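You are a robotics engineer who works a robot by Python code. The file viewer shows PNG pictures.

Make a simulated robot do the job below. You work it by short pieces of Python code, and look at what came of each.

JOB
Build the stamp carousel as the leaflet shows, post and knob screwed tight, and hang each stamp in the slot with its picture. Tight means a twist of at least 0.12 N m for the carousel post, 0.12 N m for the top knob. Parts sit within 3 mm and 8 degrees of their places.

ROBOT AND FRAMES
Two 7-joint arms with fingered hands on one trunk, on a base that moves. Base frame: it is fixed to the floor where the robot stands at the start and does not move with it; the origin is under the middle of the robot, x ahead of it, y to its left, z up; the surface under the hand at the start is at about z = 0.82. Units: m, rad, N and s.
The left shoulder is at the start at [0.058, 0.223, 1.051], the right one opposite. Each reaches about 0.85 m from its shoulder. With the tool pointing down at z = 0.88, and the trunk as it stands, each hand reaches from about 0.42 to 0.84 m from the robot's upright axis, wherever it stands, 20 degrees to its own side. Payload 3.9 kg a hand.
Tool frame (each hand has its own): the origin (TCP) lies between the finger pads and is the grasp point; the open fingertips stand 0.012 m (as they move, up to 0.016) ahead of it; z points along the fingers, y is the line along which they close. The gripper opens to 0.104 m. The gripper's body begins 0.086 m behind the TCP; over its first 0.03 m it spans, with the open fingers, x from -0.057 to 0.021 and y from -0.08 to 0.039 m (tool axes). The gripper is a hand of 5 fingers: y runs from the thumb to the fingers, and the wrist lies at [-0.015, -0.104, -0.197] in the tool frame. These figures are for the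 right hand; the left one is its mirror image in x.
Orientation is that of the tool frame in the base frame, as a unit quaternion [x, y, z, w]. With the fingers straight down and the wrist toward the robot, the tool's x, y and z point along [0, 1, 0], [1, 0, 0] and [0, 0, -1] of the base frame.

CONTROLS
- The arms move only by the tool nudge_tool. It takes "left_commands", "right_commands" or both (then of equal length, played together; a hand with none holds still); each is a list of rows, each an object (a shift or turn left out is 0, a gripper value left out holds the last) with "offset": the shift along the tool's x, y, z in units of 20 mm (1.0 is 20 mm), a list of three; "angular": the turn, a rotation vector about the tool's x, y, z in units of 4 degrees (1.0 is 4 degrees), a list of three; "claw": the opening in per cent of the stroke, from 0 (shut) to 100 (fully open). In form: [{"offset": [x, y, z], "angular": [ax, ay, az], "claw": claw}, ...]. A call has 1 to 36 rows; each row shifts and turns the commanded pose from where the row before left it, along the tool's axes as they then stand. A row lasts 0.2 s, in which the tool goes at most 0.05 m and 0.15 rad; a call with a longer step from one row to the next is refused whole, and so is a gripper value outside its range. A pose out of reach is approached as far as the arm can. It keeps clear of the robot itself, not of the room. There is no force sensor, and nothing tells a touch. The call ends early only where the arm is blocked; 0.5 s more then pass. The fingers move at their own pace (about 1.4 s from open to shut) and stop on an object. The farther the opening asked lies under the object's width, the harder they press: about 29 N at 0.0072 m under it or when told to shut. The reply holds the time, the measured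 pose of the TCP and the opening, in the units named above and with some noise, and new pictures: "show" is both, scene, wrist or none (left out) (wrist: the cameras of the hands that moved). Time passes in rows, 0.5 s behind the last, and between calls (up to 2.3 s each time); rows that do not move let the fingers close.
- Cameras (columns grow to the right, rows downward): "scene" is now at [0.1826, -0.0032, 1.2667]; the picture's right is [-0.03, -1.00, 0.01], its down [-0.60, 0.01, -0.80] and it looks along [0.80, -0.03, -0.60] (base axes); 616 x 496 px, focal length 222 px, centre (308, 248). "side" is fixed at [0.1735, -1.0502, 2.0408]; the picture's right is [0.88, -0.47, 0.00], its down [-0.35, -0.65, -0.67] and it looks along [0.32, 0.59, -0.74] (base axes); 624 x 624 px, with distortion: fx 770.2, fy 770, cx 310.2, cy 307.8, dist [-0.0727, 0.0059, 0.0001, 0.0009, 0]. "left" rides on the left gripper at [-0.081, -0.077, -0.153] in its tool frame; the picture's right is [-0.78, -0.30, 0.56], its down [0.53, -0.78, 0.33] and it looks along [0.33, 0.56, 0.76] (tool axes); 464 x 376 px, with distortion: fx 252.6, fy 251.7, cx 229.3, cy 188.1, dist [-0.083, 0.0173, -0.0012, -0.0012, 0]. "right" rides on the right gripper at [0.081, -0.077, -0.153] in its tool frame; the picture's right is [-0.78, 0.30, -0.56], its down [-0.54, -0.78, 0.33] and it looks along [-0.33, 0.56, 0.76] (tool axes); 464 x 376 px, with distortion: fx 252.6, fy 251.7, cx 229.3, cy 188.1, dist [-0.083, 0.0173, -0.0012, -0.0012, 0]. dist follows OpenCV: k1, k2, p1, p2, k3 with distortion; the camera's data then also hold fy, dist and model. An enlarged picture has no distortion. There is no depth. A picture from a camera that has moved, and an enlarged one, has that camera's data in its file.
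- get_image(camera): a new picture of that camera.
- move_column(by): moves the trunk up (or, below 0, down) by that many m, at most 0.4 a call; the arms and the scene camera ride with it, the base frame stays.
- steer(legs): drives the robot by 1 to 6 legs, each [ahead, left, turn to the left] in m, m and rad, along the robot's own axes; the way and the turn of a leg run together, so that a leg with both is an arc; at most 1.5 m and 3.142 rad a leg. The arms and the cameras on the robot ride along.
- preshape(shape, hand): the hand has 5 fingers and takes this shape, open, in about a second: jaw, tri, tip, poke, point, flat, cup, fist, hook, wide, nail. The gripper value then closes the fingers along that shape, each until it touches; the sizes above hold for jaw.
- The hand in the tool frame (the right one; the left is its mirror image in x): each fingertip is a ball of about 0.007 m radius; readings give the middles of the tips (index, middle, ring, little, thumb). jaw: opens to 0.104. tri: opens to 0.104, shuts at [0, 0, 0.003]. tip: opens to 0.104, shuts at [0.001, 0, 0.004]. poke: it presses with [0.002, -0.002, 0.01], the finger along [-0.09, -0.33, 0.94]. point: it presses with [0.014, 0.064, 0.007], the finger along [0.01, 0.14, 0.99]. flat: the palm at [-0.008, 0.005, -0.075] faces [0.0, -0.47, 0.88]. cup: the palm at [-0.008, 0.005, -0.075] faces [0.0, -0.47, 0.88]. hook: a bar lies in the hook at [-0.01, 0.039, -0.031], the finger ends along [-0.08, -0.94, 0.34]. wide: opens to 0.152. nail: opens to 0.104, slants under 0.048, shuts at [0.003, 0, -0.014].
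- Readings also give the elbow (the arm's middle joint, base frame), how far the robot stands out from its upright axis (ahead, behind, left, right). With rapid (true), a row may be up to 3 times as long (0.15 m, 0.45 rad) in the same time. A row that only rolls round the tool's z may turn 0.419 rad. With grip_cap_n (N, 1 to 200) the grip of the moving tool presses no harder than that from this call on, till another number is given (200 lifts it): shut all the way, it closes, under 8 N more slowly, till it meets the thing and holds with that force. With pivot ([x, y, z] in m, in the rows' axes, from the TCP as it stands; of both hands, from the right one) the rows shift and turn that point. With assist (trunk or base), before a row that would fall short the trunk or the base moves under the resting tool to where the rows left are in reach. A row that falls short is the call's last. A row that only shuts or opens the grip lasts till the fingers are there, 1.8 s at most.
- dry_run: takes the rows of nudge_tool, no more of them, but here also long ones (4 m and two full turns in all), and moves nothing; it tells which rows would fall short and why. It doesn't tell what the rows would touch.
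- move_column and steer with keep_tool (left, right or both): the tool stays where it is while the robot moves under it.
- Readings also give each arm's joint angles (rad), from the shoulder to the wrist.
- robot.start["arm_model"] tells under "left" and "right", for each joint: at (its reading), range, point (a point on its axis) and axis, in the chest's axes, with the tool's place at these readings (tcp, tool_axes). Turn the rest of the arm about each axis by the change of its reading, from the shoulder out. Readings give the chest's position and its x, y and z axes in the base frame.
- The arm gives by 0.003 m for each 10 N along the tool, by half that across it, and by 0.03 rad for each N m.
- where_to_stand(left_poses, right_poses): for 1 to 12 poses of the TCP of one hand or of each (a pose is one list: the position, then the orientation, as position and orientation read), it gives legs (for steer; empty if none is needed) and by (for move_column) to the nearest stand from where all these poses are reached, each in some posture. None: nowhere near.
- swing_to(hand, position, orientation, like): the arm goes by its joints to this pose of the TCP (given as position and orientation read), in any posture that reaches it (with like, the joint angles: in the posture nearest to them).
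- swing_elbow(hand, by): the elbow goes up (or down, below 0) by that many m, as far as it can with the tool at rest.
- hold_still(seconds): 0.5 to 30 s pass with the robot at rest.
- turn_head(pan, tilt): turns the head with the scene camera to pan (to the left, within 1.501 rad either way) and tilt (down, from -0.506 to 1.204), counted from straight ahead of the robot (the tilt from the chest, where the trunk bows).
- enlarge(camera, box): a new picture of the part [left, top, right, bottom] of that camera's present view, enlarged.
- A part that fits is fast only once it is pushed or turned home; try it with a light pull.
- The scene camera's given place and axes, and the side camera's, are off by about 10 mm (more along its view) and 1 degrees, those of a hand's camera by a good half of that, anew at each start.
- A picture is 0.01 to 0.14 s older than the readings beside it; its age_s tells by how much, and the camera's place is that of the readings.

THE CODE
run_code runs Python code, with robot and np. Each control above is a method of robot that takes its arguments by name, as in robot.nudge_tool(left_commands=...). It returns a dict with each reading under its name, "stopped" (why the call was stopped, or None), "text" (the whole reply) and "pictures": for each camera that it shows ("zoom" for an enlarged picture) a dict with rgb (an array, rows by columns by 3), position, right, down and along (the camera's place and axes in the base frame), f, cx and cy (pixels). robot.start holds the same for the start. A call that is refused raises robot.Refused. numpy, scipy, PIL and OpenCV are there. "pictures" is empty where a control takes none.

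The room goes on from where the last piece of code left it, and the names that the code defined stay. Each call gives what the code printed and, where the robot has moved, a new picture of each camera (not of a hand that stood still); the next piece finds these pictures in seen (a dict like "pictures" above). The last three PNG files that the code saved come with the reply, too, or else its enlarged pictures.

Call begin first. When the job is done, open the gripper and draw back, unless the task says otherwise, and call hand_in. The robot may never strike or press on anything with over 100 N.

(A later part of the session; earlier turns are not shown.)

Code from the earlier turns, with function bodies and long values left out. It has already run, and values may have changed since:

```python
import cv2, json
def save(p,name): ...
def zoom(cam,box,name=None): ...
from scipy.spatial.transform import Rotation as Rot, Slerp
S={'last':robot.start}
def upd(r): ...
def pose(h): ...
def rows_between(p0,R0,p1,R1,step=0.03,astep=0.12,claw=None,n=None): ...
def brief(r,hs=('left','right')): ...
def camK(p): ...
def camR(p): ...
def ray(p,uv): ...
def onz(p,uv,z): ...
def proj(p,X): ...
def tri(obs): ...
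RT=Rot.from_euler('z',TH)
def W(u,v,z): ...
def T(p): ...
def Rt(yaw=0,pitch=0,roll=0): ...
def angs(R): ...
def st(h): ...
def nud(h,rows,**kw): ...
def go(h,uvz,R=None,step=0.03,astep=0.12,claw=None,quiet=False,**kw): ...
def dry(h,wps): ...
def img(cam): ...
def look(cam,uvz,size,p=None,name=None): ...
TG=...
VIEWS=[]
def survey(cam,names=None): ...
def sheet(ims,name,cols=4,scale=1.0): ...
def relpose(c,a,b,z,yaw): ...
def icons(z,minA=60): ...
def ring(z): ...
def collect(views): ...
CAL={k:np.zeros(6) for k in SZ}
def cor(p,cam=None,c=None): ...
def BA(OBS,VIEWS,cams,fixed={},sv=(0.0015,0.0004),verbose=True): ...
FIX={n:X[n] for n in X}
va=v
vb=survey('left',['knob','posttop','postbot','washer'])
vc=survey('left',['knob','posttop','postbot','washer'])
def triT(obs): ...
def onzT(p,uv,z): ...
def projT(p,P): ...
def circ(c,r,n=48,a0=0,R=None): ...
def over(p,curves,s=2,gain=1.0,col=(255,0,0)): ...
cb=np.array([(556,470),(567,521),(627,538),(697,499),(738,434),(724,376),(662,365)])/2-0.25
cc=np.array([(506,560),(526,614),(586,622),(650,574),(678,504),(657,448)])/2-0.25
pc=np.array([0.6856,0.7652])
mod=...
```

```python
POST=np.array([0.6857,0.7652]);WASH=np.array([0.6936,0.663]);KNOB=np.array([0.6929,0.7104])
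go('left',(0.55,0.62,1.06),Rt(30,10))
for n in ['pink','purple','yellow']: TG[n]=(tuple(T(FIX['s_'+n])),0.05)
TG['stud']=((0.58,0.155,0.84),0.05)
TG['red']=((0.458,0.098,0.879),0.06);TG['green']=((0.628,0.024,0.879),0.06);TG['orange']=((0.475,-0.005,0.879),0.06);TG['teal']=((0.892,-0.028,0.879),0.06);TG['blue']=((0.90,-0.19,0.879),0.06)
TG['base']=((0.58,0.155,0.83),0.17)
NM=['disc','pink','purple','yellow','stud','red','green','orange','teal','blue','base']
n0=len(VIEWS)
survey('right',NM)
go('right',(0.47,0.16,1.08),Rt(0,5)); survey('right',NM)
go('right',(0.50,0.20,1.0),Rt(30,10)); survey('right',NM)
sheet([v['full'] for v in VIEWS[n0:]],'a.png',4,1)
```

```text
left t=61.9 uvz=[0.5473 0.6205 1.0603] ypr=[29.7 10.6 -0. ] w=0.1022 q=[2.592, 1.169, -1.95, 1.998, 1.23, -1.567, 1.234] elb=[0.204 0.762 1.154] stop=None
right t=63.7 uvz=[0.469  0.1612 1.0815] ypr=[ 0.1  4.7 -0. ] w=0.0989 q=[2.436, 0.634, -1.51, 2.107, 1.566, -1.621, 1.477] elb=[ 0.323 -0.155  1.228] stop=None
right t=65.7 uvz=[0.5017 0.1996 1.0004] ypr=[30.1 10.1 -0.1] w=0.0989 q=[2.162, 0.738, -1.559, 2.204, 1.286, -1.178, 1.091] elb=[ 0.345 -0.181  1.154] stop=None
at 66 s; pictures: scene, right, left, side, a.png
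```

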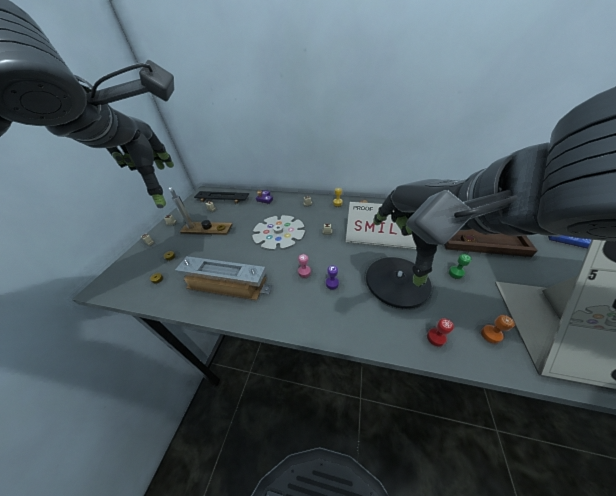

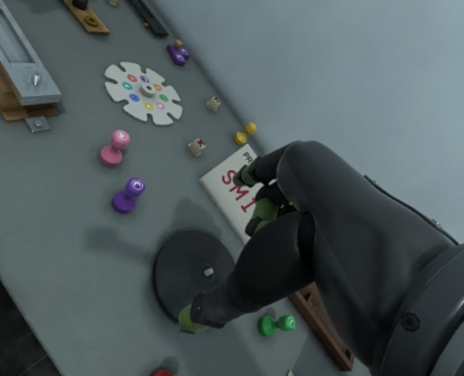

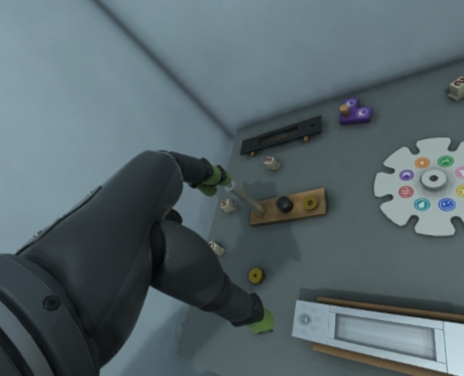

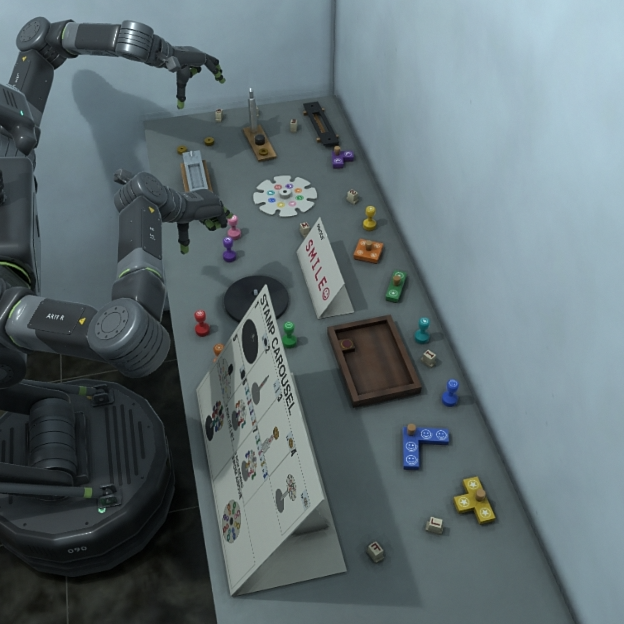

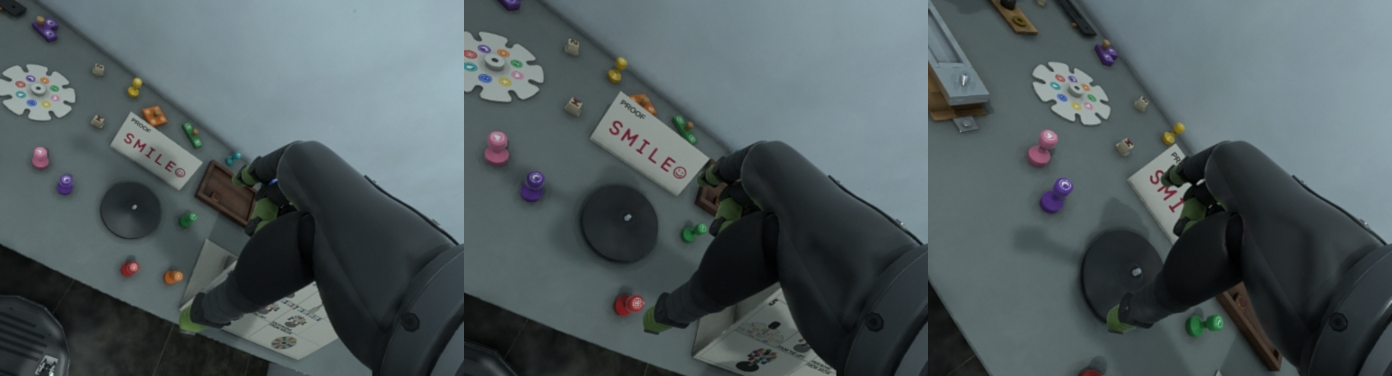

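```python
LEAF=np.array([[u0+(0.578-u0)*s,v,0.82+0.275*s] for u0 in (0.415,0.62) for s in np.linspace(0,1,20) for v in np.linspace(-0.48,-0.045,30)])
def segd(P,a,b):
    t=np.clip((P-a)@(b-a)/((b-a)@(b-a)),0,1); return np.linalg.norm(P-(a+t[:,None]*(b-a)),axis=1).min()
def clear(h):
    p,R=pose(h); sx=1 if h=='right' else -1
    w=T(p+R.apply([-0.015*sx,-0.104,-0.197])); e=T(S['last'][h+'_elbow']); c=T(p+R.apply([0.081*sx,-0.077,-0.153]))
    return 'leaflet: forearm %.3f hand %.3f cam %.3f | wall elbow %.3f'%(segd(LEAF,e,w),segd(LEAF,w,T(p)),np.linalg.norm(LEAF-c,axis=1).min(),0.93-e[1])
for uvz,R in [((0.53,0.22,0.98),Rt(60,5)),((0.56,0.30,1.0),Rt(40,20)),((0.48,0.20,0.99),Rt(0,20)),((0.48,0.20,1.02),Rt(-30,10)),((0.50,0.12,1.02),Rt(0,0,15)),((0.48,0.10,1.02),Rt(10,5,-10))]:
    r=go('right',uvz,R); print('   ',clear('right'))
    if r['stopped']: break
    survey('right',NM)
sheet([v['full'] for v in VIEWS[n0+3:]],'a.png',3,1)
```

```text
right t=67.2 uvz=[0.5303 0.2217 0.9789] ypr=[60.3  5.2  0.4] w=0.0989 q=[2.0, 0.693, -1.511, 1.902, 1.686, -0.99, 0.227] elb=[ 0.367 -0.172  1.118] stop=None
    leaflet: forearm 0.153 hand 0.193 cam 0.275 | wall elbow 1.102
right t=69.0 uvz=[0.5594 0.2994 0.9996] ypr=[39.8 20.3 -0.2] w=0.0989 q=[2.011, 0.513, -1.564, 1.981, 1.03, -0.962, 1.045] elb=[ 0.394 -0.121  1.132] stop=None
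    leaflet: forearm 0.168 hand 0.270 cam 0.362 | wall elbow 1.051
right t=70.8 uvz=[0.4805 0.1978 0.9954] ypr=[ 0.1 20.3 -0.4] w=0.0989 q=[2.171, 0.487, -1.576, 2.368, 1.025, -1.742, 1.84] elb=[ 0.384 -0.11   1.175] stop=None
    leaflet: forearm 0.208 hand 0.245 cam 0.381 | wall elbow 1.040
right t=72.3 uvz=[0.4803 0.2019 1.0154] ypr=[-30.1   9.4  -0.1] w=0.0989 q=[2.489, 0.258, -1.777, 2.033, 1.571, -1.752, 2.168] elb=[ 0.346 -0.04   1.267] stop=None
    leaflet: forearm 0.285 hand 0.251 cam 0.399 | wall elbow 0.970
right t=74.1 uvz=[0.4996 0.12   1.023 ] ypr=[ 0.3  0.1 14.7] w=0.0989 q=[2.356, 0.929, -1.681, 2.178, 1.524, -1.274, 1.405] elb=[ 0.286 -0.225  1.167] stop=None
    leaflet: forearm 0.234 hand 0.166 cam 0.274 | wall elbow 1.155
right t=75.4 uvz=[0.4789 0.0992 1.0168] ypr=[ 10.   5. -10.] w=0.0989 q=[2.463, 0.817, -1.735, 2.281, 1.428, -1.468, 1.248] elb=[ 0.294 -0.202  1.2  ] stop=None
    leaflet: forearm 0.267 hand 0.151 cam 0.309 | wall elbow 1.132
at 75 s; pictures: scene, right, side, a.png
```

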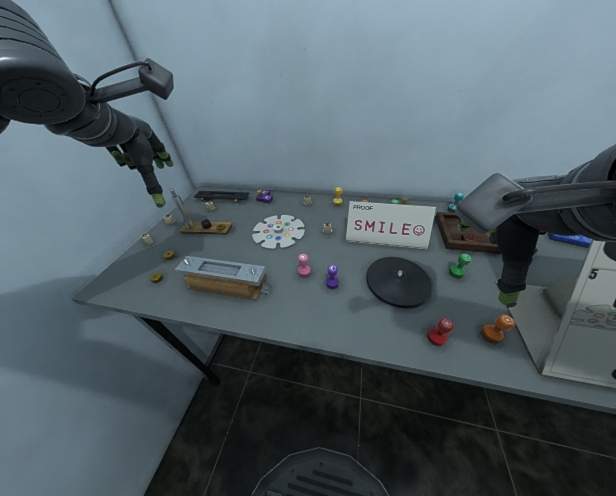

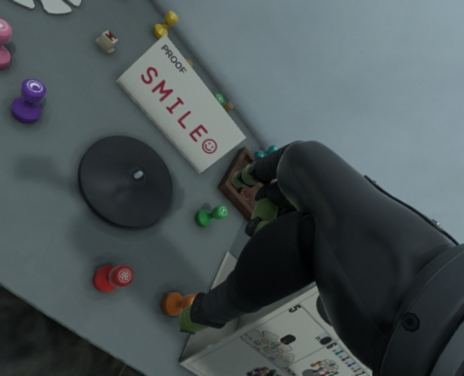

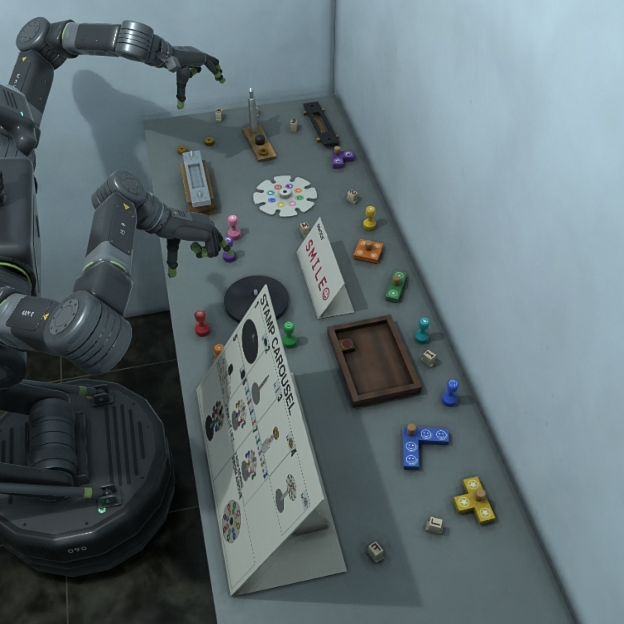

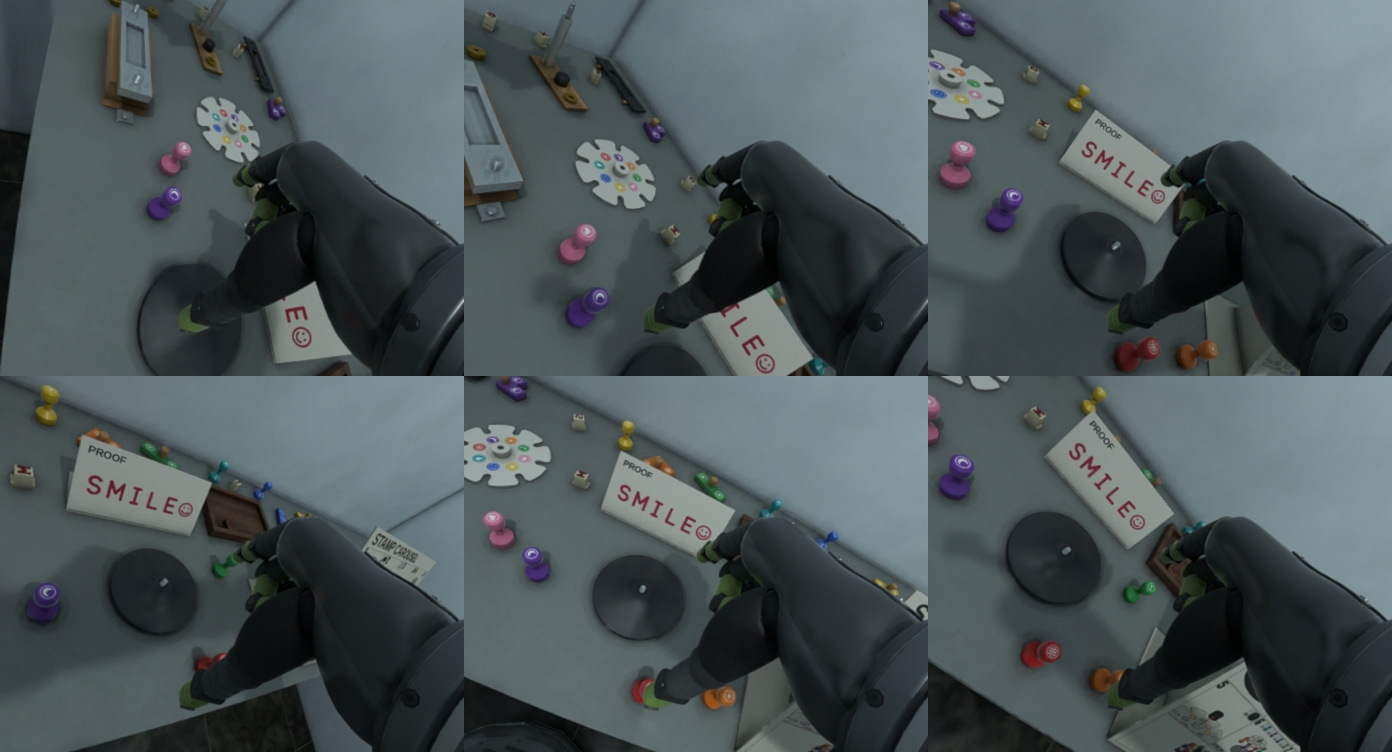

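```python
survey('side',NM); survey('scene',NM)
r=upd(robot.turn_head(pan=-0.15,tilt=0.75)); survey('scene',NM)
r=upd(robot.turn_head(pan=0.5,tilt=0.5)); survey('scene',NM)
r=upd(robot.turn_head(pan=0.0,tilt=0.6)); survey('scene',NM)
OBS=collect(VIEWS)
def near(o):
    n=o[2]
    P=T(FIX[n]) if n in FIX else np.array(TG[n[2:]][0])
    oo,v=ray(cor(o[1]),o[3]); return np.linalg.norm(np.cross(W(*P)-oo,v))<0.03
OBS=[o for o in OBS if near(o)]
print(len(OBS),[(i,v['cam'],sum(o[0]==i for o in OBS)) for i,v in enumerate(VIEWS)])
C,X,V,good=BA(OBS,VIEWS,['left','right','scene','side'],verbose=False)
C,X,V,good=BA(good,VIEWS,['left','right','scene','side'])
print((V*1000).round(1))
```

```text
237 [(0, 'left', 11), (1, 'left', 9), (2, 'left', 9), (3, 'left', 9), (4, 'left', 9), (5, 'left', 10), (6, 'left', 9), (7, 'left', 11), (8, 'left', 10), (9, 'left', 9), (10, 'left', 8), (11, 'left', 0), (12, 'left', 0), (13, 'left', 0), (14, 'right', 14), (15, 'right', 13), (16, 'right', 11), (17, 'right', 9), (18, 'right', 10), (19, 'right', 9), (20, 'right', 2), (21, 'right', 14), (22, 'right', 3), (23, 'side', 10), (24, 'scene', 10), (25, 'scene', 8), (26, 'scene', 10), (27, 'scene', 10)]
left [ 0.0023  0.0046 -0.0059 -0.0073 -0.0062 -0.0111] +- [0.0014 0.0014 0.0014 0.0007 0.0006 0.0008]
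right [ 0.0101  0.0105 -0.0005  0.0053  0.     -0.0037] +- [0.0015 0.0011 0.0014 0.0007 0.0007 0.0007]
scene [ 0.0088 -0.0252  0.0063  0.0042  0.0026  0.0136] +- [0.002  0.0014 0.0018 0.0007 0.0011 0.0009]
side [-0.0024  0.0003  0.0059 -0.002   0.0006 -0.0011] +- [0.0041 0.0047 0.0055 0.0075 0.0069 0.0073]
median err 0.12243054788270888 view rms [0.001  0.0008 0.0007 0.0004 0.0003 0.0007]
outliers []
i_blue [0.6785 0.4756 0.8259]
i_green [0.7467 0.4688 0.8258]
i_orange [0.7495 0.497  0.8259]
i_pink [0.7247 0.4508 0.8258]
i_purple [0.7315 0.5189 0.826 ]
i_red [0.7033 0.5217 0.8259]
i_teal [0.6813 0.5038 0.8259]
i_yellow [0.6964 0.4536 0.8259]
s_green [0.6282 0.0255 0.8783]
s_orange [0.4829 0.0005 0.8792]
s_pink [0.5694 0.3727 0.8789]
s_purple [0.5473 0.302  0.8789]
s_red [0.4578 0.0976 0.8792]
s_teal [ 0.8976 -0.0265  0.877 ]
s_yellow [0.8856 0.3309 0.8788]
[[-0.9 -0.7  0.7 -0.2  0.2  0.5]
 [-0.2 -1.2  0.5 -0.1 -0.   0.3]
 [-0.8 -1.1 -0.5 -0.2  0.1 -0.3]
 [-2.   0.2  0.3  0.3  0.2  1. ]
 [ 2.5 -0.3  0.  -0.4 -0.5  0.7]
 [ 0.7  1.2 -1.4  0.2 -0.1 -0.1]
 [-0.8  0.9  0.3  0.1 -0.1  0.4]
 [ 0.8  1.5 -0.5  0.2 -0.1 -2. ]
 [-0.2  0.5 -0.3  0.2  0.1 -1.1]
 [ 0.1 -1.1  0.9 -0.2  0.1 -0. ]
 [ 1.2  0.3 -0.1  0.2 -0.1 -1.3]
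 [ 1.2 -0.1  0.8  0.  -0.1  0.1]
 [-1.6 -1.7 -1.3 -0.3  0.6  0. ]
 [ 0.1 -0.7 -0.8 -0.2  0.1 -0.6]
 [ 0.4  0.5 -0.2  0.2 -0.1  0.1]
 [-1.6  1.2 -0.6  0.4  0.8 -0.2]
 [-0.1 -1.1 -0.8 -1.5 -0.3  0.7]
 [ 0.4  0.   0.8 -0.1 -0.5  0.1]
 [ 1.   0.4  1.1  0.4 -0.  -1.1]
 [-0.1  1.4  1.   0.4 -0.1  0.3]
 [-0.   0.   0.1 -0.   0.  -0. ]
 [ 0.1 -0.3  0.  -0.  -0.  -0. ]
 [-0.4  0.1  0.1  0.   0.1 -0. ]
 [ 0.5 -0.  -0.1 -0.  -0.1  0.1]
 [-0.1  0.1  0.1  0.   0.   0. ]]
at 79 s; pictures: scene, side, 287_zoom.png, 288_zoom.png, 289_zoom.png
```

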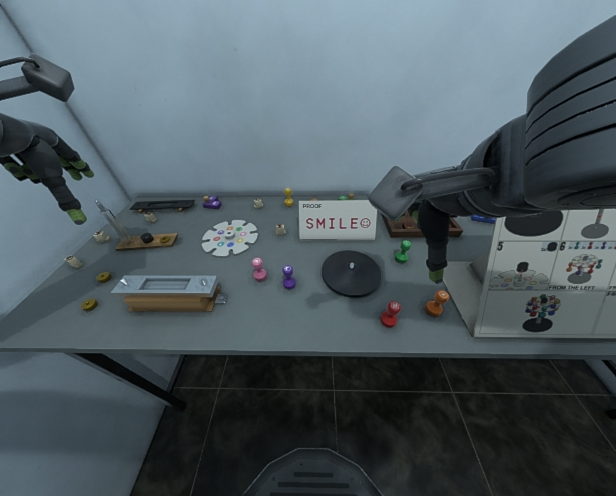

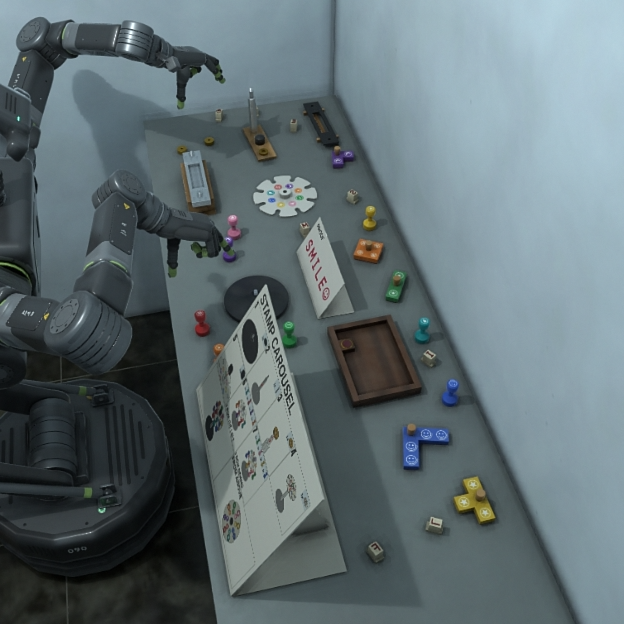

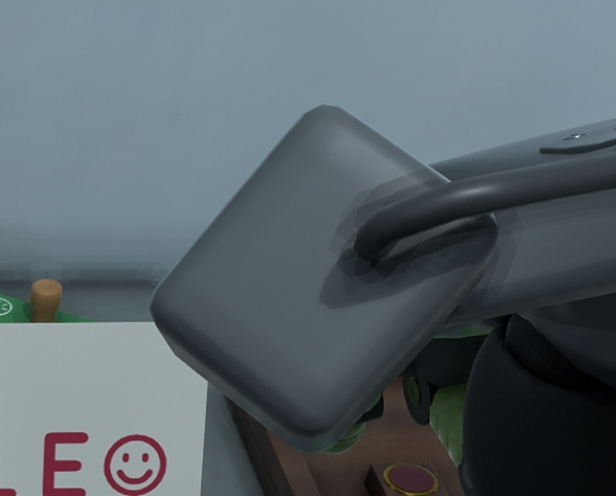

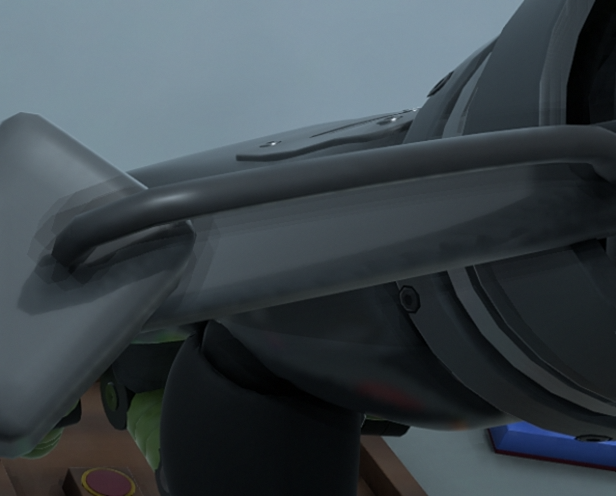

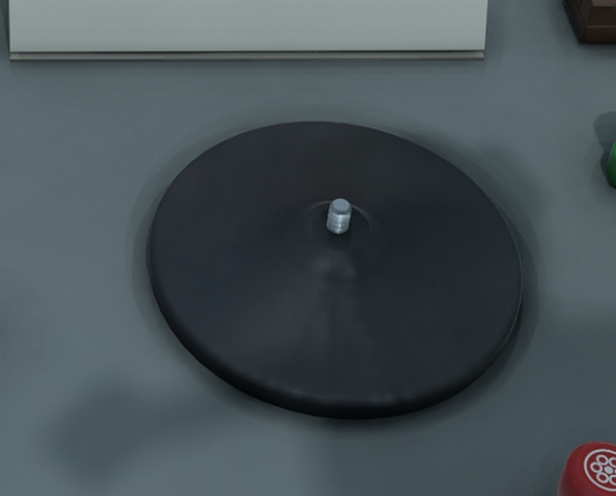

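```python
for c in C: CAL[c]=C[c]
FIX.update(X)
print('washer',triT([(vb['z']['washer'],(288,214)),(vc['z']['washer'],(288,243)),(va['z']['knob'],(404,289))]))
print('knob',triT([(vb['z']['knob'],(296,200)),(vc['z']['knob'],(277,237)),(va['z']['knob'],(243,211))]))
print('shoulder',triT([(vb['z']['posttop'],(321,226)),(vc['z']['posttop'],(297,266)),(va['z']['posttop'],(348,297))]))
ids=[15,16,19,20,21,22,7,25]
sheet([VIEWS[i]['z']['stud']['rgb'][:380,:464] for i in ids],'a.png',4)
print([VIEWS[i]['z']['stud']['rgb'].shape for i in ids])
```

```text
washer (array([0.6925, 0.6631, 0.833 ]), [0.0001, 0.0003, 0.0004])
knob (array([0.6921, 0.7105, 0.8445]), [0.0005, 0.0008, 0.0005])
shoulder (array([0.6852, 0.7654, 0.9329]), [0.0003, 0.0003, 0.0002])
[(380, 464, 3), (380, 464, 3), (380, 464, 3), (380, 464, 3), (380, 464, 3), (380, 464, 3), (380, 464, 3), (496, 616, 3)]
at 79 s; pictures: a.png
```

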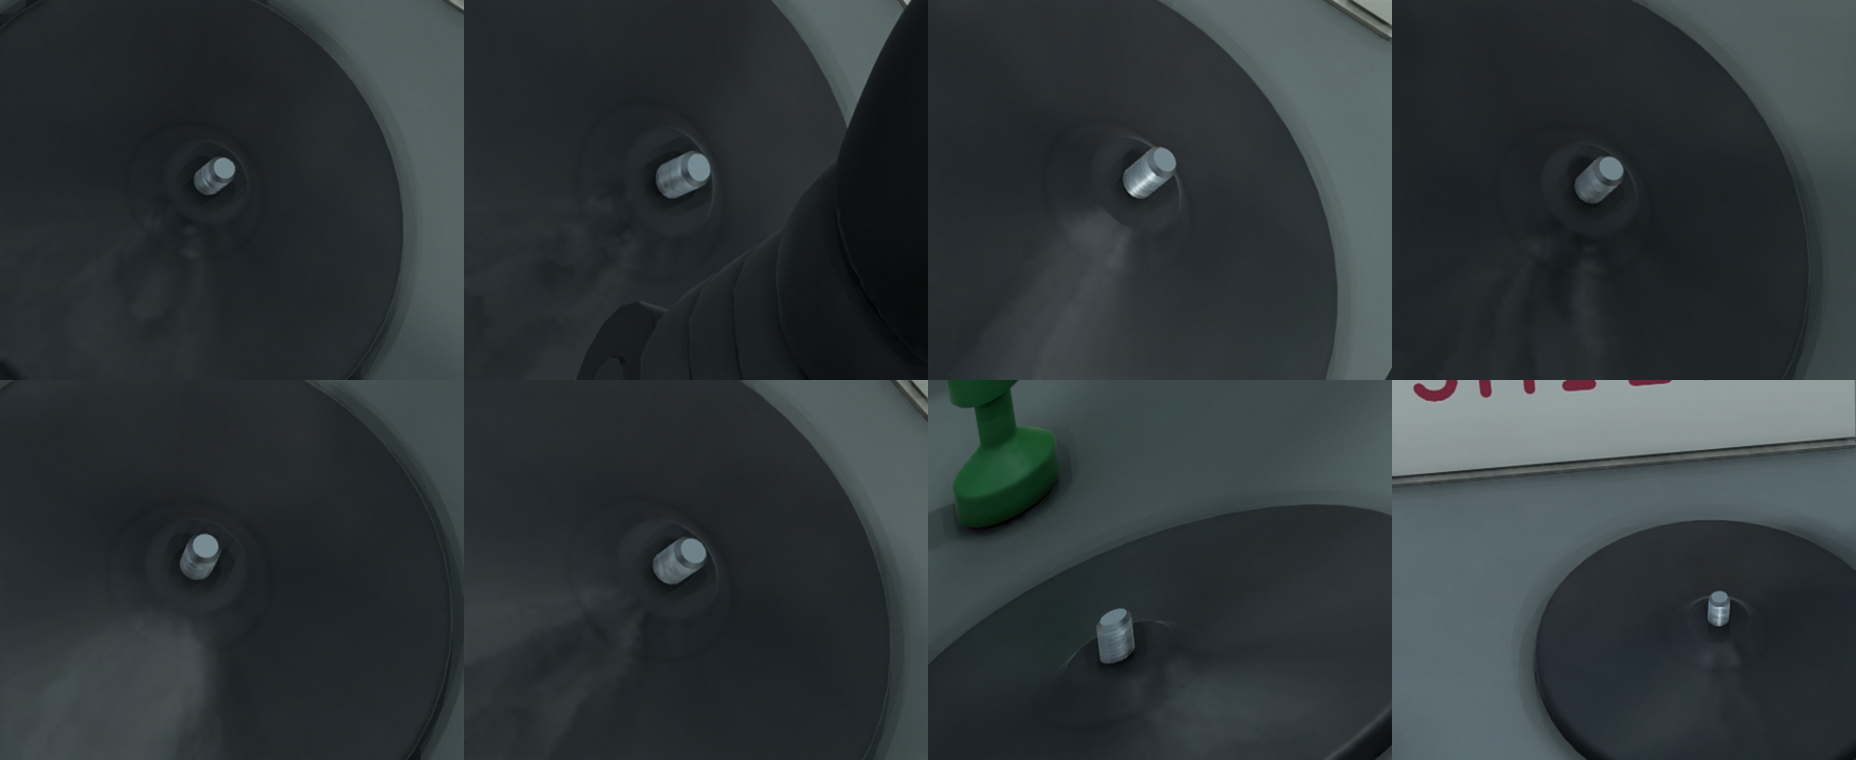

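```python
uv=[(224,168),(234,167),(236,161),(219,168),(205,166),(229,171),(186,237),(326,218)]
Xs,e=triT([(VIEWS[i]['z']['stud'],q) for i,q in zip(ids,uv)]);print(Xs,e)
STUD=Xs[:2].copy()
POST=np.array([0.6852,0.7654]);WASH=np.array([0.6925,0.6631]);KNOB=np.array([0.6921,0.7105])
mod=[circ([*STUD,Xs[2]],0.003),circ([*STUD,Xs[2]-0.012],0.004),circ([*STUD,Xs[2]-0.012],0.012),circ([*STUD,0.82],0.075),circ([*STUD,0.828],0.075)]
ic=np.array([T(FIX[n]) for n in FIX if n.startswith('i_')]);DISC=ic.mean(0);print(DISC,{n:np.degrees(np.arctan2(*(T(FIX[n])-DISC)[[1,0]])).round(1) for n in FIX if n.startswith('i_')})
a0=np.degrees(np.arctan2(*(T(FIX['i_green'])-DISC)[[1,0]]))
md=[circ(DISC,0.075),circ(DISC+[0,0,0.01],0.013),circ(DISC+[0,0,0.0],0.013),circ(DISC+[0,0,0.01],0.0055)]+[circ(q,0.0055) for q in circ(DISC,0.058,8,a0)]
sp=T(FIX['s_purple'])
ms=[circ(sp,0.009),circ(sp-[0,0,0.003],0.0115),circ(sp-[0,0,0.018],0.0115),circ([*sp[:2],0.82],0.015),circ([*sp[:2],0.832],0.015),circ([*sp[:2],0.842],0.0045)]
sheet([over(VIEWS[22]['z']['base'],mod,1.4,1.6),over(VIEWS[7]['z']['stud'],mod,1.4,1.6),over(VIEWS[6]['z']['disc'],md,1.4),over(VIEWS[3]['z']['disc'],md,1.4),over(VIEWS[17]['z']['purple'],ms,1.4,1.3),over(VIEWS[7]['z']['purple'],ms,1.4,1.3)],'a.png',3)
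```

```text
[0.5834 0.1565 0.8545] [0.0015, 0.0005, 0.0021, 0.0012, 0.0011, 0.0011, 0.0013, 0.0008]
[0.714  0.4863 0.8259] {'i_blue': np.float64(-163.3), 'i_green': np.float64(-28.2), 'i_orange': np.float64(16.8), 'i_pink': np.float64(-73.2), 'i_purple': np.float64(61.9), 'i_red': np.float64(106.8), 'i_teal': np.float64(151.8), 'i_yellow': np.float64(-118.2)}
at 79 s; pictures: a.png
```

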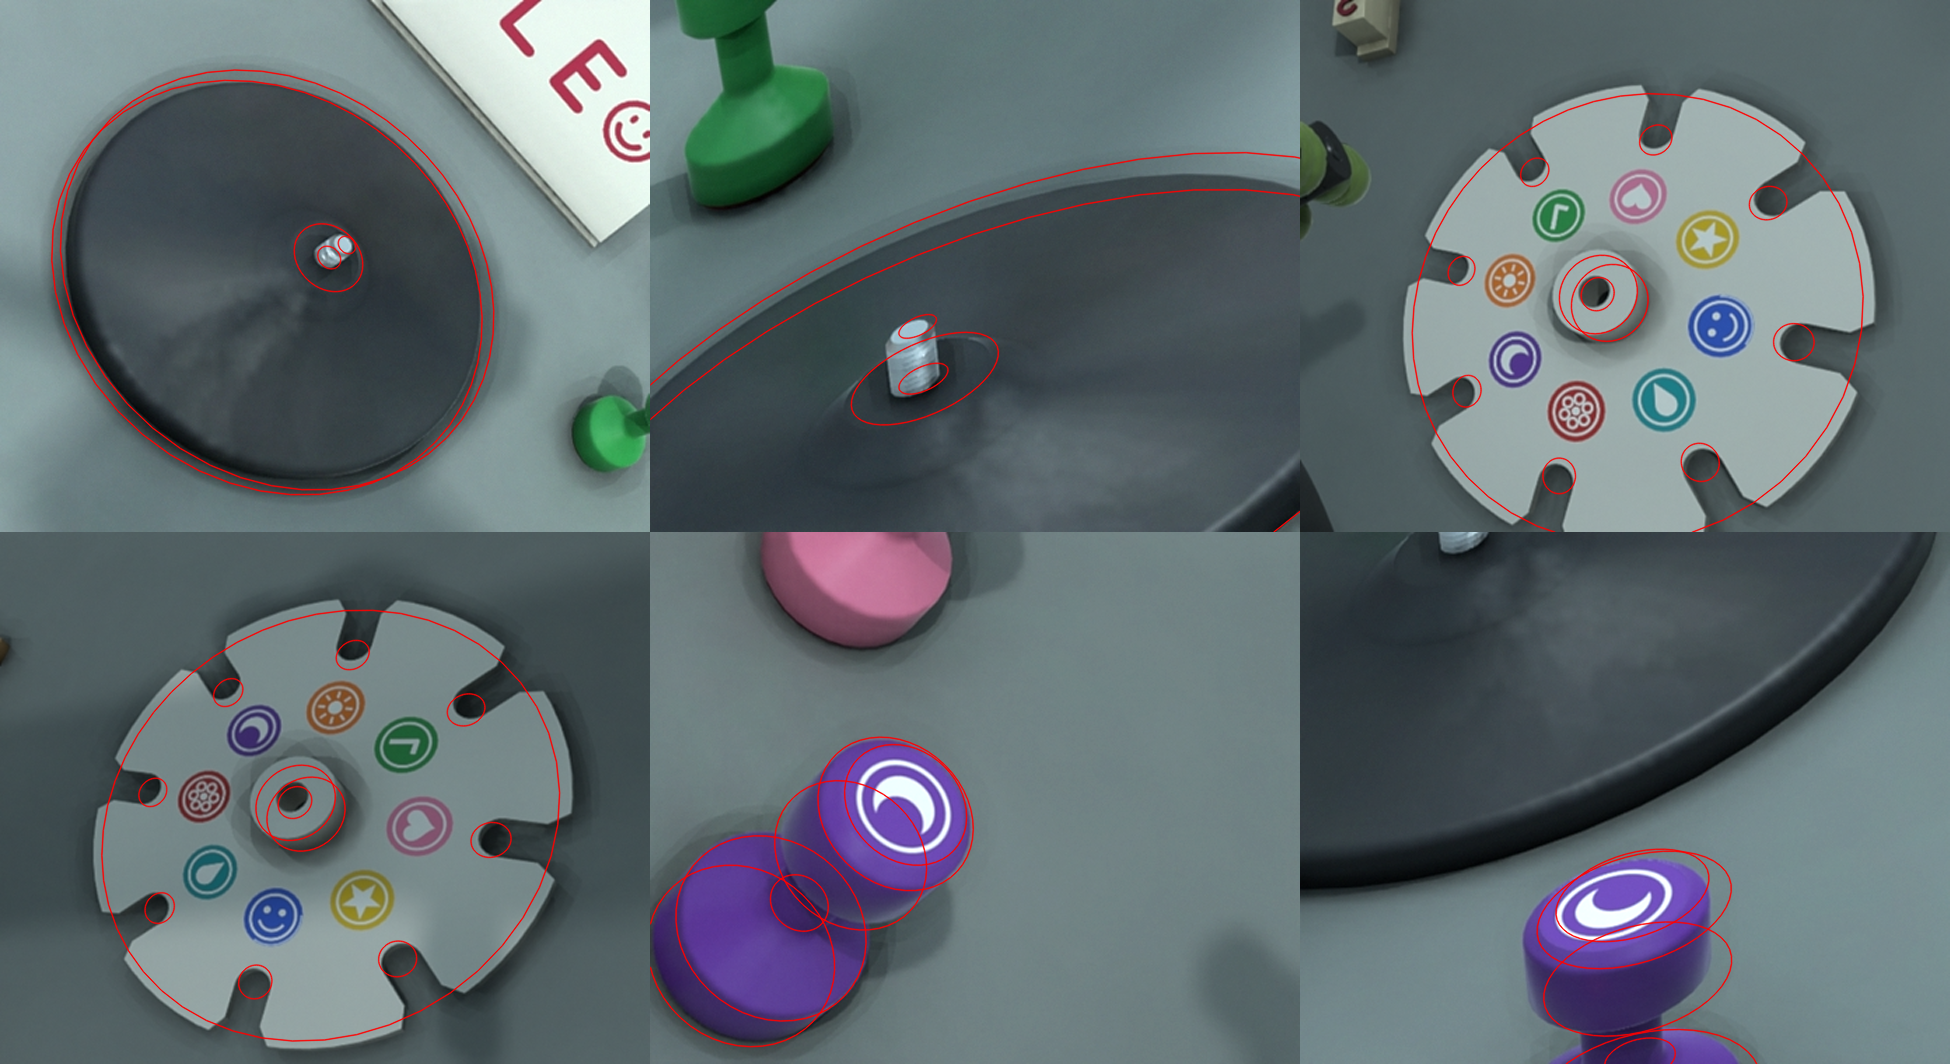

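```python
def rd(n=6):
    P={'left':[],'right':[]};Q={'left':[],'right':[]}
    for i in range(n):
        r=upd(robot.hold_still(seconds=0.5))
        for h in P: p,R=pose(h);P[h].append(T(p));Q[h].append(angs(R))
    return P,Q
P,Q=rd(6)
for h in P: print(h,np.array(P[h]),np.array(Q[h]).round(2))
for d in [(0,0,0),(0.002,0,0),(0.002,0,0),(0,0.002,0),(0,0,-0.002),(0,0,0.002)]:
    p,R=pose('left');r=upd(robot.nudge_tool(left_commands=[{'offset':(R.inv().apply(W(*d))/0.02).tolist()}]));st('left')
for h,ys in [('left',[0,-30,-60,-90,-120,-150]),('left',[0,20,40,60,80]),('right',[0,30,60,90,120,150]),('right',[0,-20,-40,-60,-80])]:
    print(h,ys);dry(h,[((*STUD,0.93),Rt(y)) for y in ys])
dry('left',[((*POST,1.0),Rt(29.5)),((*POST,0.925),Rt(29.5))]);
```

```text
left [[0.5475 0.6214 1.0604]
 [0.5475 0.6214 1.0604]
 [0.5475 0.6214 1.0604]
 [0.5475 0.6214 1.0604]
 [0.5475 0.6214 1.0604]
 [0.5475 0.6214 1.0604]] [[29.87 10.56  0.07]
 [29.87 10.56  0.07]
 [29.87 10.56  0.07]
 [29.87 10.56  0.07]
 [29.87 10.56  0.07]
 [29.87 10.56  0.07]]
right [[0.4791 0.0993 1.0168]
 [0.4791 0.0993 1.0168]
 [0.4791 0.0993 1.0168]
 [0.4791 0.0993 1.0168]
 [0.4791 0.0993 1.0168]
 [0.4791 0.0993 1.0168]] [[10.01  5.04 -9.83]
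 [10.01  5.04 -9.83]
 [10.01  5.04 -9.83]
 [10.01  5.04 -9.83]
 [10.01  5.04 -9.83]
 [10.01  5.04 -9.83]]
left t=82.7 uvz=[0.5475 0.6214 1.0604] ypr=[29.9 10.6  0.1] w=0.1022 q=[2.602, 1.168, -1.95, 1.995, 1.237, -1.573, 1.23] elb=[0.207 0.762 1.152] stop=None
left t=83.5 uvz=[0.5494 0.6224 1.0592] ypr=[29.9 10.6  0.1] w=0.1022 q=[2.599, 1.164, -1.95, 1.99, 1.236, -1.569, 1.23] elb=[0.208 0.762 1.154] stop=None
left t=84.1 uvz=[0.5513 0.622  1.0603] ypr=[29.9 10.6  0.1] w=0.1022 q=[2.595, 1.159, -1.95, 1.981, 1.234, -1.566, 1.227] elb=[0.207 0.762 1.149] stop=None
left t=85.2 uvz=[0.5517 0.6223 1.0606] ypr=[29.9 10.6  0.1] w=0.1022 q=[2.595, 1.162, -1.948, 1.983, 1.234, -1.567, 1.225] elb=[0.205 0.76  1.152] stop=None
left t=85.9 uvz=[0.5519 0.622  1.0584] ypr=[29.9 10.6  0.1] w=0.1022 q=[2.592, 1.164, -1.95, 1.984, 1.23, -1.562, 1.227] elb=[0.21  0.764 1.15 ] stop=None
left t=86.3 uvz=[0.552  0.6226 1.0592] ypr=[29.9 10.5 -0. ] w=0.1022 q=[2.592, 1.162, -1.948, 1.981, 1.232, -1.564, 1.225] elb=[0.208 0.764 1.151] stop=None
left [0, -30, -60, -90, -120, -150]
left hand would fall short: row 3, 18 (row 3: the arm would meet the other arm; short by 0.006 m and 0.0 rad; the last pose is in reach with the trunk moved by -0.05 m; with assist the robot looks for a place from which the rows are in reach)
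left fingertips at the last pose, as now bent (base frame): [[0.545, -0.012, 0.927], [0.549, -0.029, 0.926], [0.617, -0.029, 0.985], [0.621, -0.039, 0.991], [0.662, 0.009, 0.928]]
left [0, 20, 40, 60, 80]
left hand would fall short: row 3, 4, 5, 6, 7, 8, 9, 10, 11, 12, 13, 14, 15 (row 3: the arm would meet the other arm; short by 0.006 m and 0.0 rad; no clear posture reaches the last pose from here; it does with the base 0.0 m ahead and -0.1 to the left; it does with the tool turned by [-0.244, 0.105, 0.0] rad about the base axes; with assist the robot looks for a place from which the rows are in reach)
left fingertips at the last pose, as now bent (base frame): [[0.637, 0.042, 0.927], [0.621, 0.051, 0.926], [0.578, -0.002, 0.985], [0.567, 0.001, 0.991], [0.578, -0.06, 0.928]]
right [0, 30, 60, 90, 120, 150]
every row is in reach
right fingertips at the last pose, as now bent (base frame): [[0.564, 0.034, 0.928], [0.615, -0.003, 0.977], [0.628, 0.006, 0.985], [0.638, 0.014, 0.992], [0.647, -0.049, 0.928]]
right [0, -20, -40, -60, -80]
every row is in reach
right fingertips at the last pose, as now bent (base frame): [[0.601, -0.064, 0.928], [0.597, -0.002, 0.977], [0.581, 0.003, 0.985], [0.569, 0.005, 0.992], [0.611, 0.052, 0.928]]
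every row is in reach
left fingertips at the last pose, as now bent (base frame): [[0.923, 0.559, 0.922], [0.92, 0.576, 0.921], [0.852, 0.576, 0.98], [0.848, 0.586, 0.986], [0.807, 0.539, 0.923]]
at 86 s; pictures: scene, left, side
```

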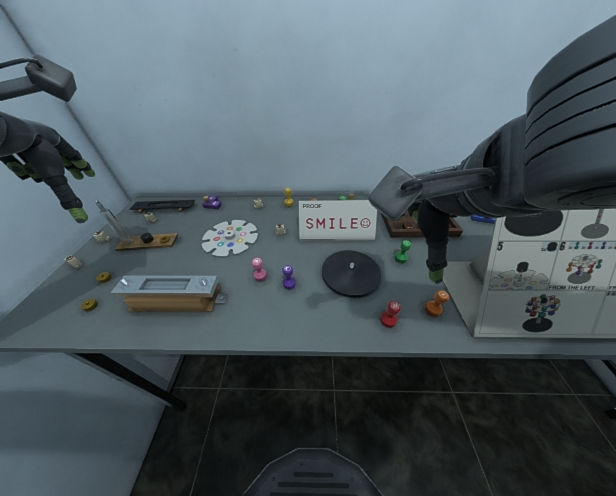

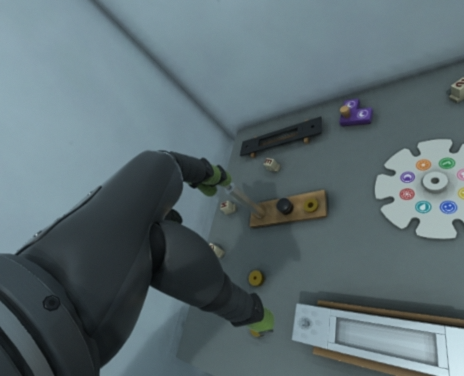

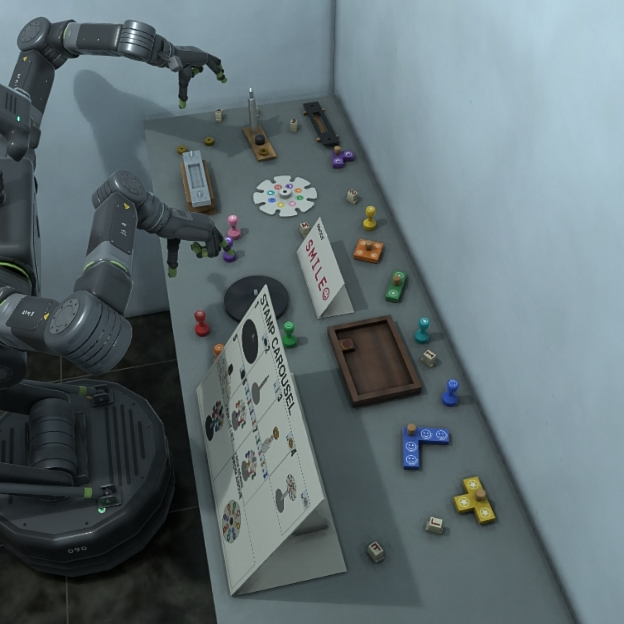

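```python
def fine(h,uvz,R=None,tol=0.0008,n=3,quiet=False,**kw):
    for i in range(n):
        p,R0=pose(h); e=np.array(uvz)-T(p); ea=0 if R is None else (R0.inv()*R).magnitude()
        if np.abs(e).max()<tol and ea<0.005: break
        Rg=R0 if R is None else R0*Rot.from_rotvec(0.8*(R0.inv()*R).as_rotvec())
        nud(h,rows_between(p,R0,W(*(T(p)+0.8*e)),Rg,step=0.01,astep=0.05)+[{}],**kw)
    if not quiet: st(h)
def gof(h,uvz,R=None,step=0.03,astep=0.12,claw=None,tol=0.0008,**kw):
    r=go(h,uvz,R,step,astep,claw,quiet=True,**kw)
    if r['stopped']: st(h); return r
    fine(h,uvz,R,tol); return S['last']
def tips(h):
    p,R=pose(h); return np.array([T(p+R.apply(t)) for t in S['last'][h+'_fingertips']])
go('right',(0.38,-0.04,1.14),Rt(15,10)); print(clear('right'))
gof('left',(*POST,1.0),Rt(29.5),claw=45); print(clear('left'))
def postmod(c,zb,a0=7):
    return [circ([*c,zb+0.105],0.0105,8,a0),circ([*c,zb],0.0105,8,a0),circ([*c,zb+0.126],0.005),circ([*c,zb+0.1345],0.003)]
z=look('left',(*POST,0.94),0.09); z2=look('scene',(*POST,0.95),0.15); z3=look('side',(*POST,0.95),0.15)
m=postmod(POST,0.828)+[[t] for t in tips('left')]
sheet([over(z,m,1.5),over(z2,m,1),over(z3,m,1)],'a.png',3)
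```

```text
right t=89.0 uvz=[ 0.3809 -0.0392  1.1391] ypr=[14.9 10.3 -0. ] w=0.0989 q=[2.676, 1.384, -1.395, 2.196, 1.89, -1.656, 0.682] elb=[ 0.158 -0.294  1.112] stop=None
leaflet: forearm 0.370 hand 0.192 cam 0.370 | wall elbow 1.224
left t=92.0 uvz=[0.6853 0.7661 1.0001] ypr=[29.6  0.1 -0.3] w=0.0461 q=[2.267, 0.946, -1.988, 1.052, 1.464, -1.192, 0.614] elb=[0.29  0.725 1.142] stop=None
leaflet: forearm 0.779 hand 0.780 cam 0.710 | wall elbow 0.205
at 92 s; pictures: scene, right, left, side
```

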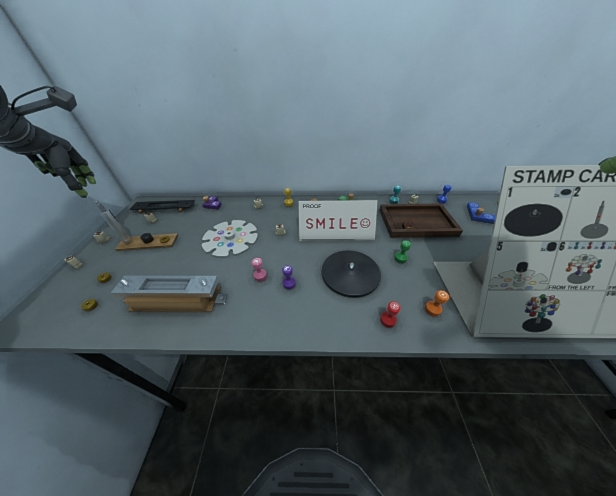

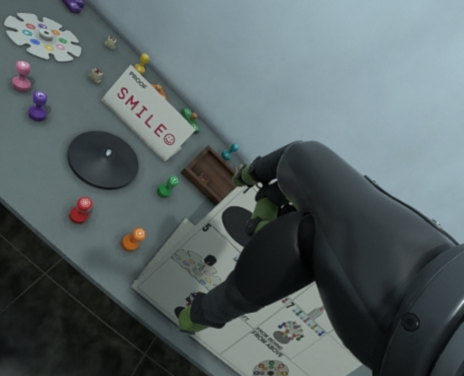

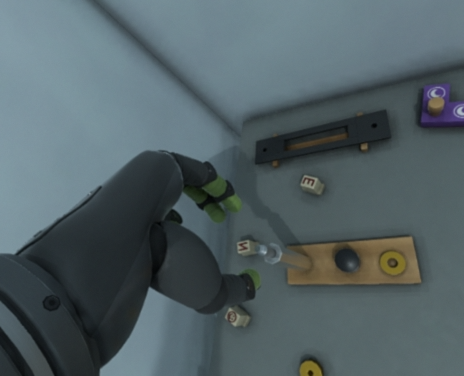

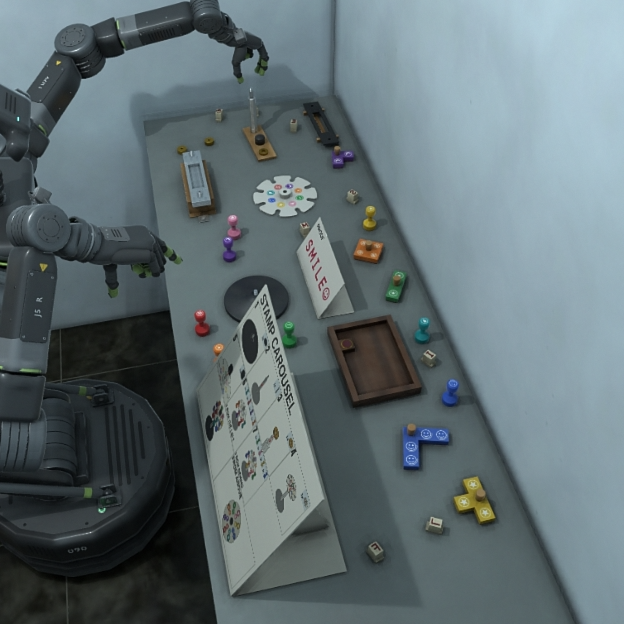

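```python
_sheet=sheet
def sheet(ims,name,cols=4,scale=1.0):
    ims=[np.asarray(i['rgb'] if isinstance(i,dict) else i).astype('uint8') for i in ims if i is not None]
    w=max(i.shape[1] for i in ims)*scale
    _sheet(ims,name,min(cols,int(2040//w)),scale)
def tipmod(h):
    p,R=pose(h); return [[t] for t in tips(h)[[0,1,4]]]
m=postmod(POST,0.828)+tipmod('left')
ims=[over(z,m,1.3),over(z2,m,1),over(z3,m,1)]
gof('left',(*POST,0.92),Rt(29.5),step=0.015)
z=look('left',(*POST,0.90),0.1); z2=look('scene',(*POST,0.92),0.15); z3=look('side',(*POST,0.92),0.15)
m=postmod(POST,0.828)+tipmod('left')
sheet(ims+[over(z,m,1.3),over(z2,m,1),over(z3,m,1)],'a.png',3); print(S['last']['left_fingertips'])
```

```text
left t=95.1 uvz=[0.6852 0.7652 0.9197] ypr=[29.7  0.1  0.2] w=0.0462 q=[2.136, 1.011, -2.012, 1.171, 1.379, -1.052, 0.737] elb=[0.281 0.738 1.119] stop=None
[[-0.0086, 0.0302, 0.0047], [0.0087, 0.0304, 0.004], [0.0251, -0.0073, -0.055], [0.0359, -0.0083, -0.0619], [-0.0002, -0.0313, 0.0029]]
at 95 s; pictures: scene, left, side, a.png
```

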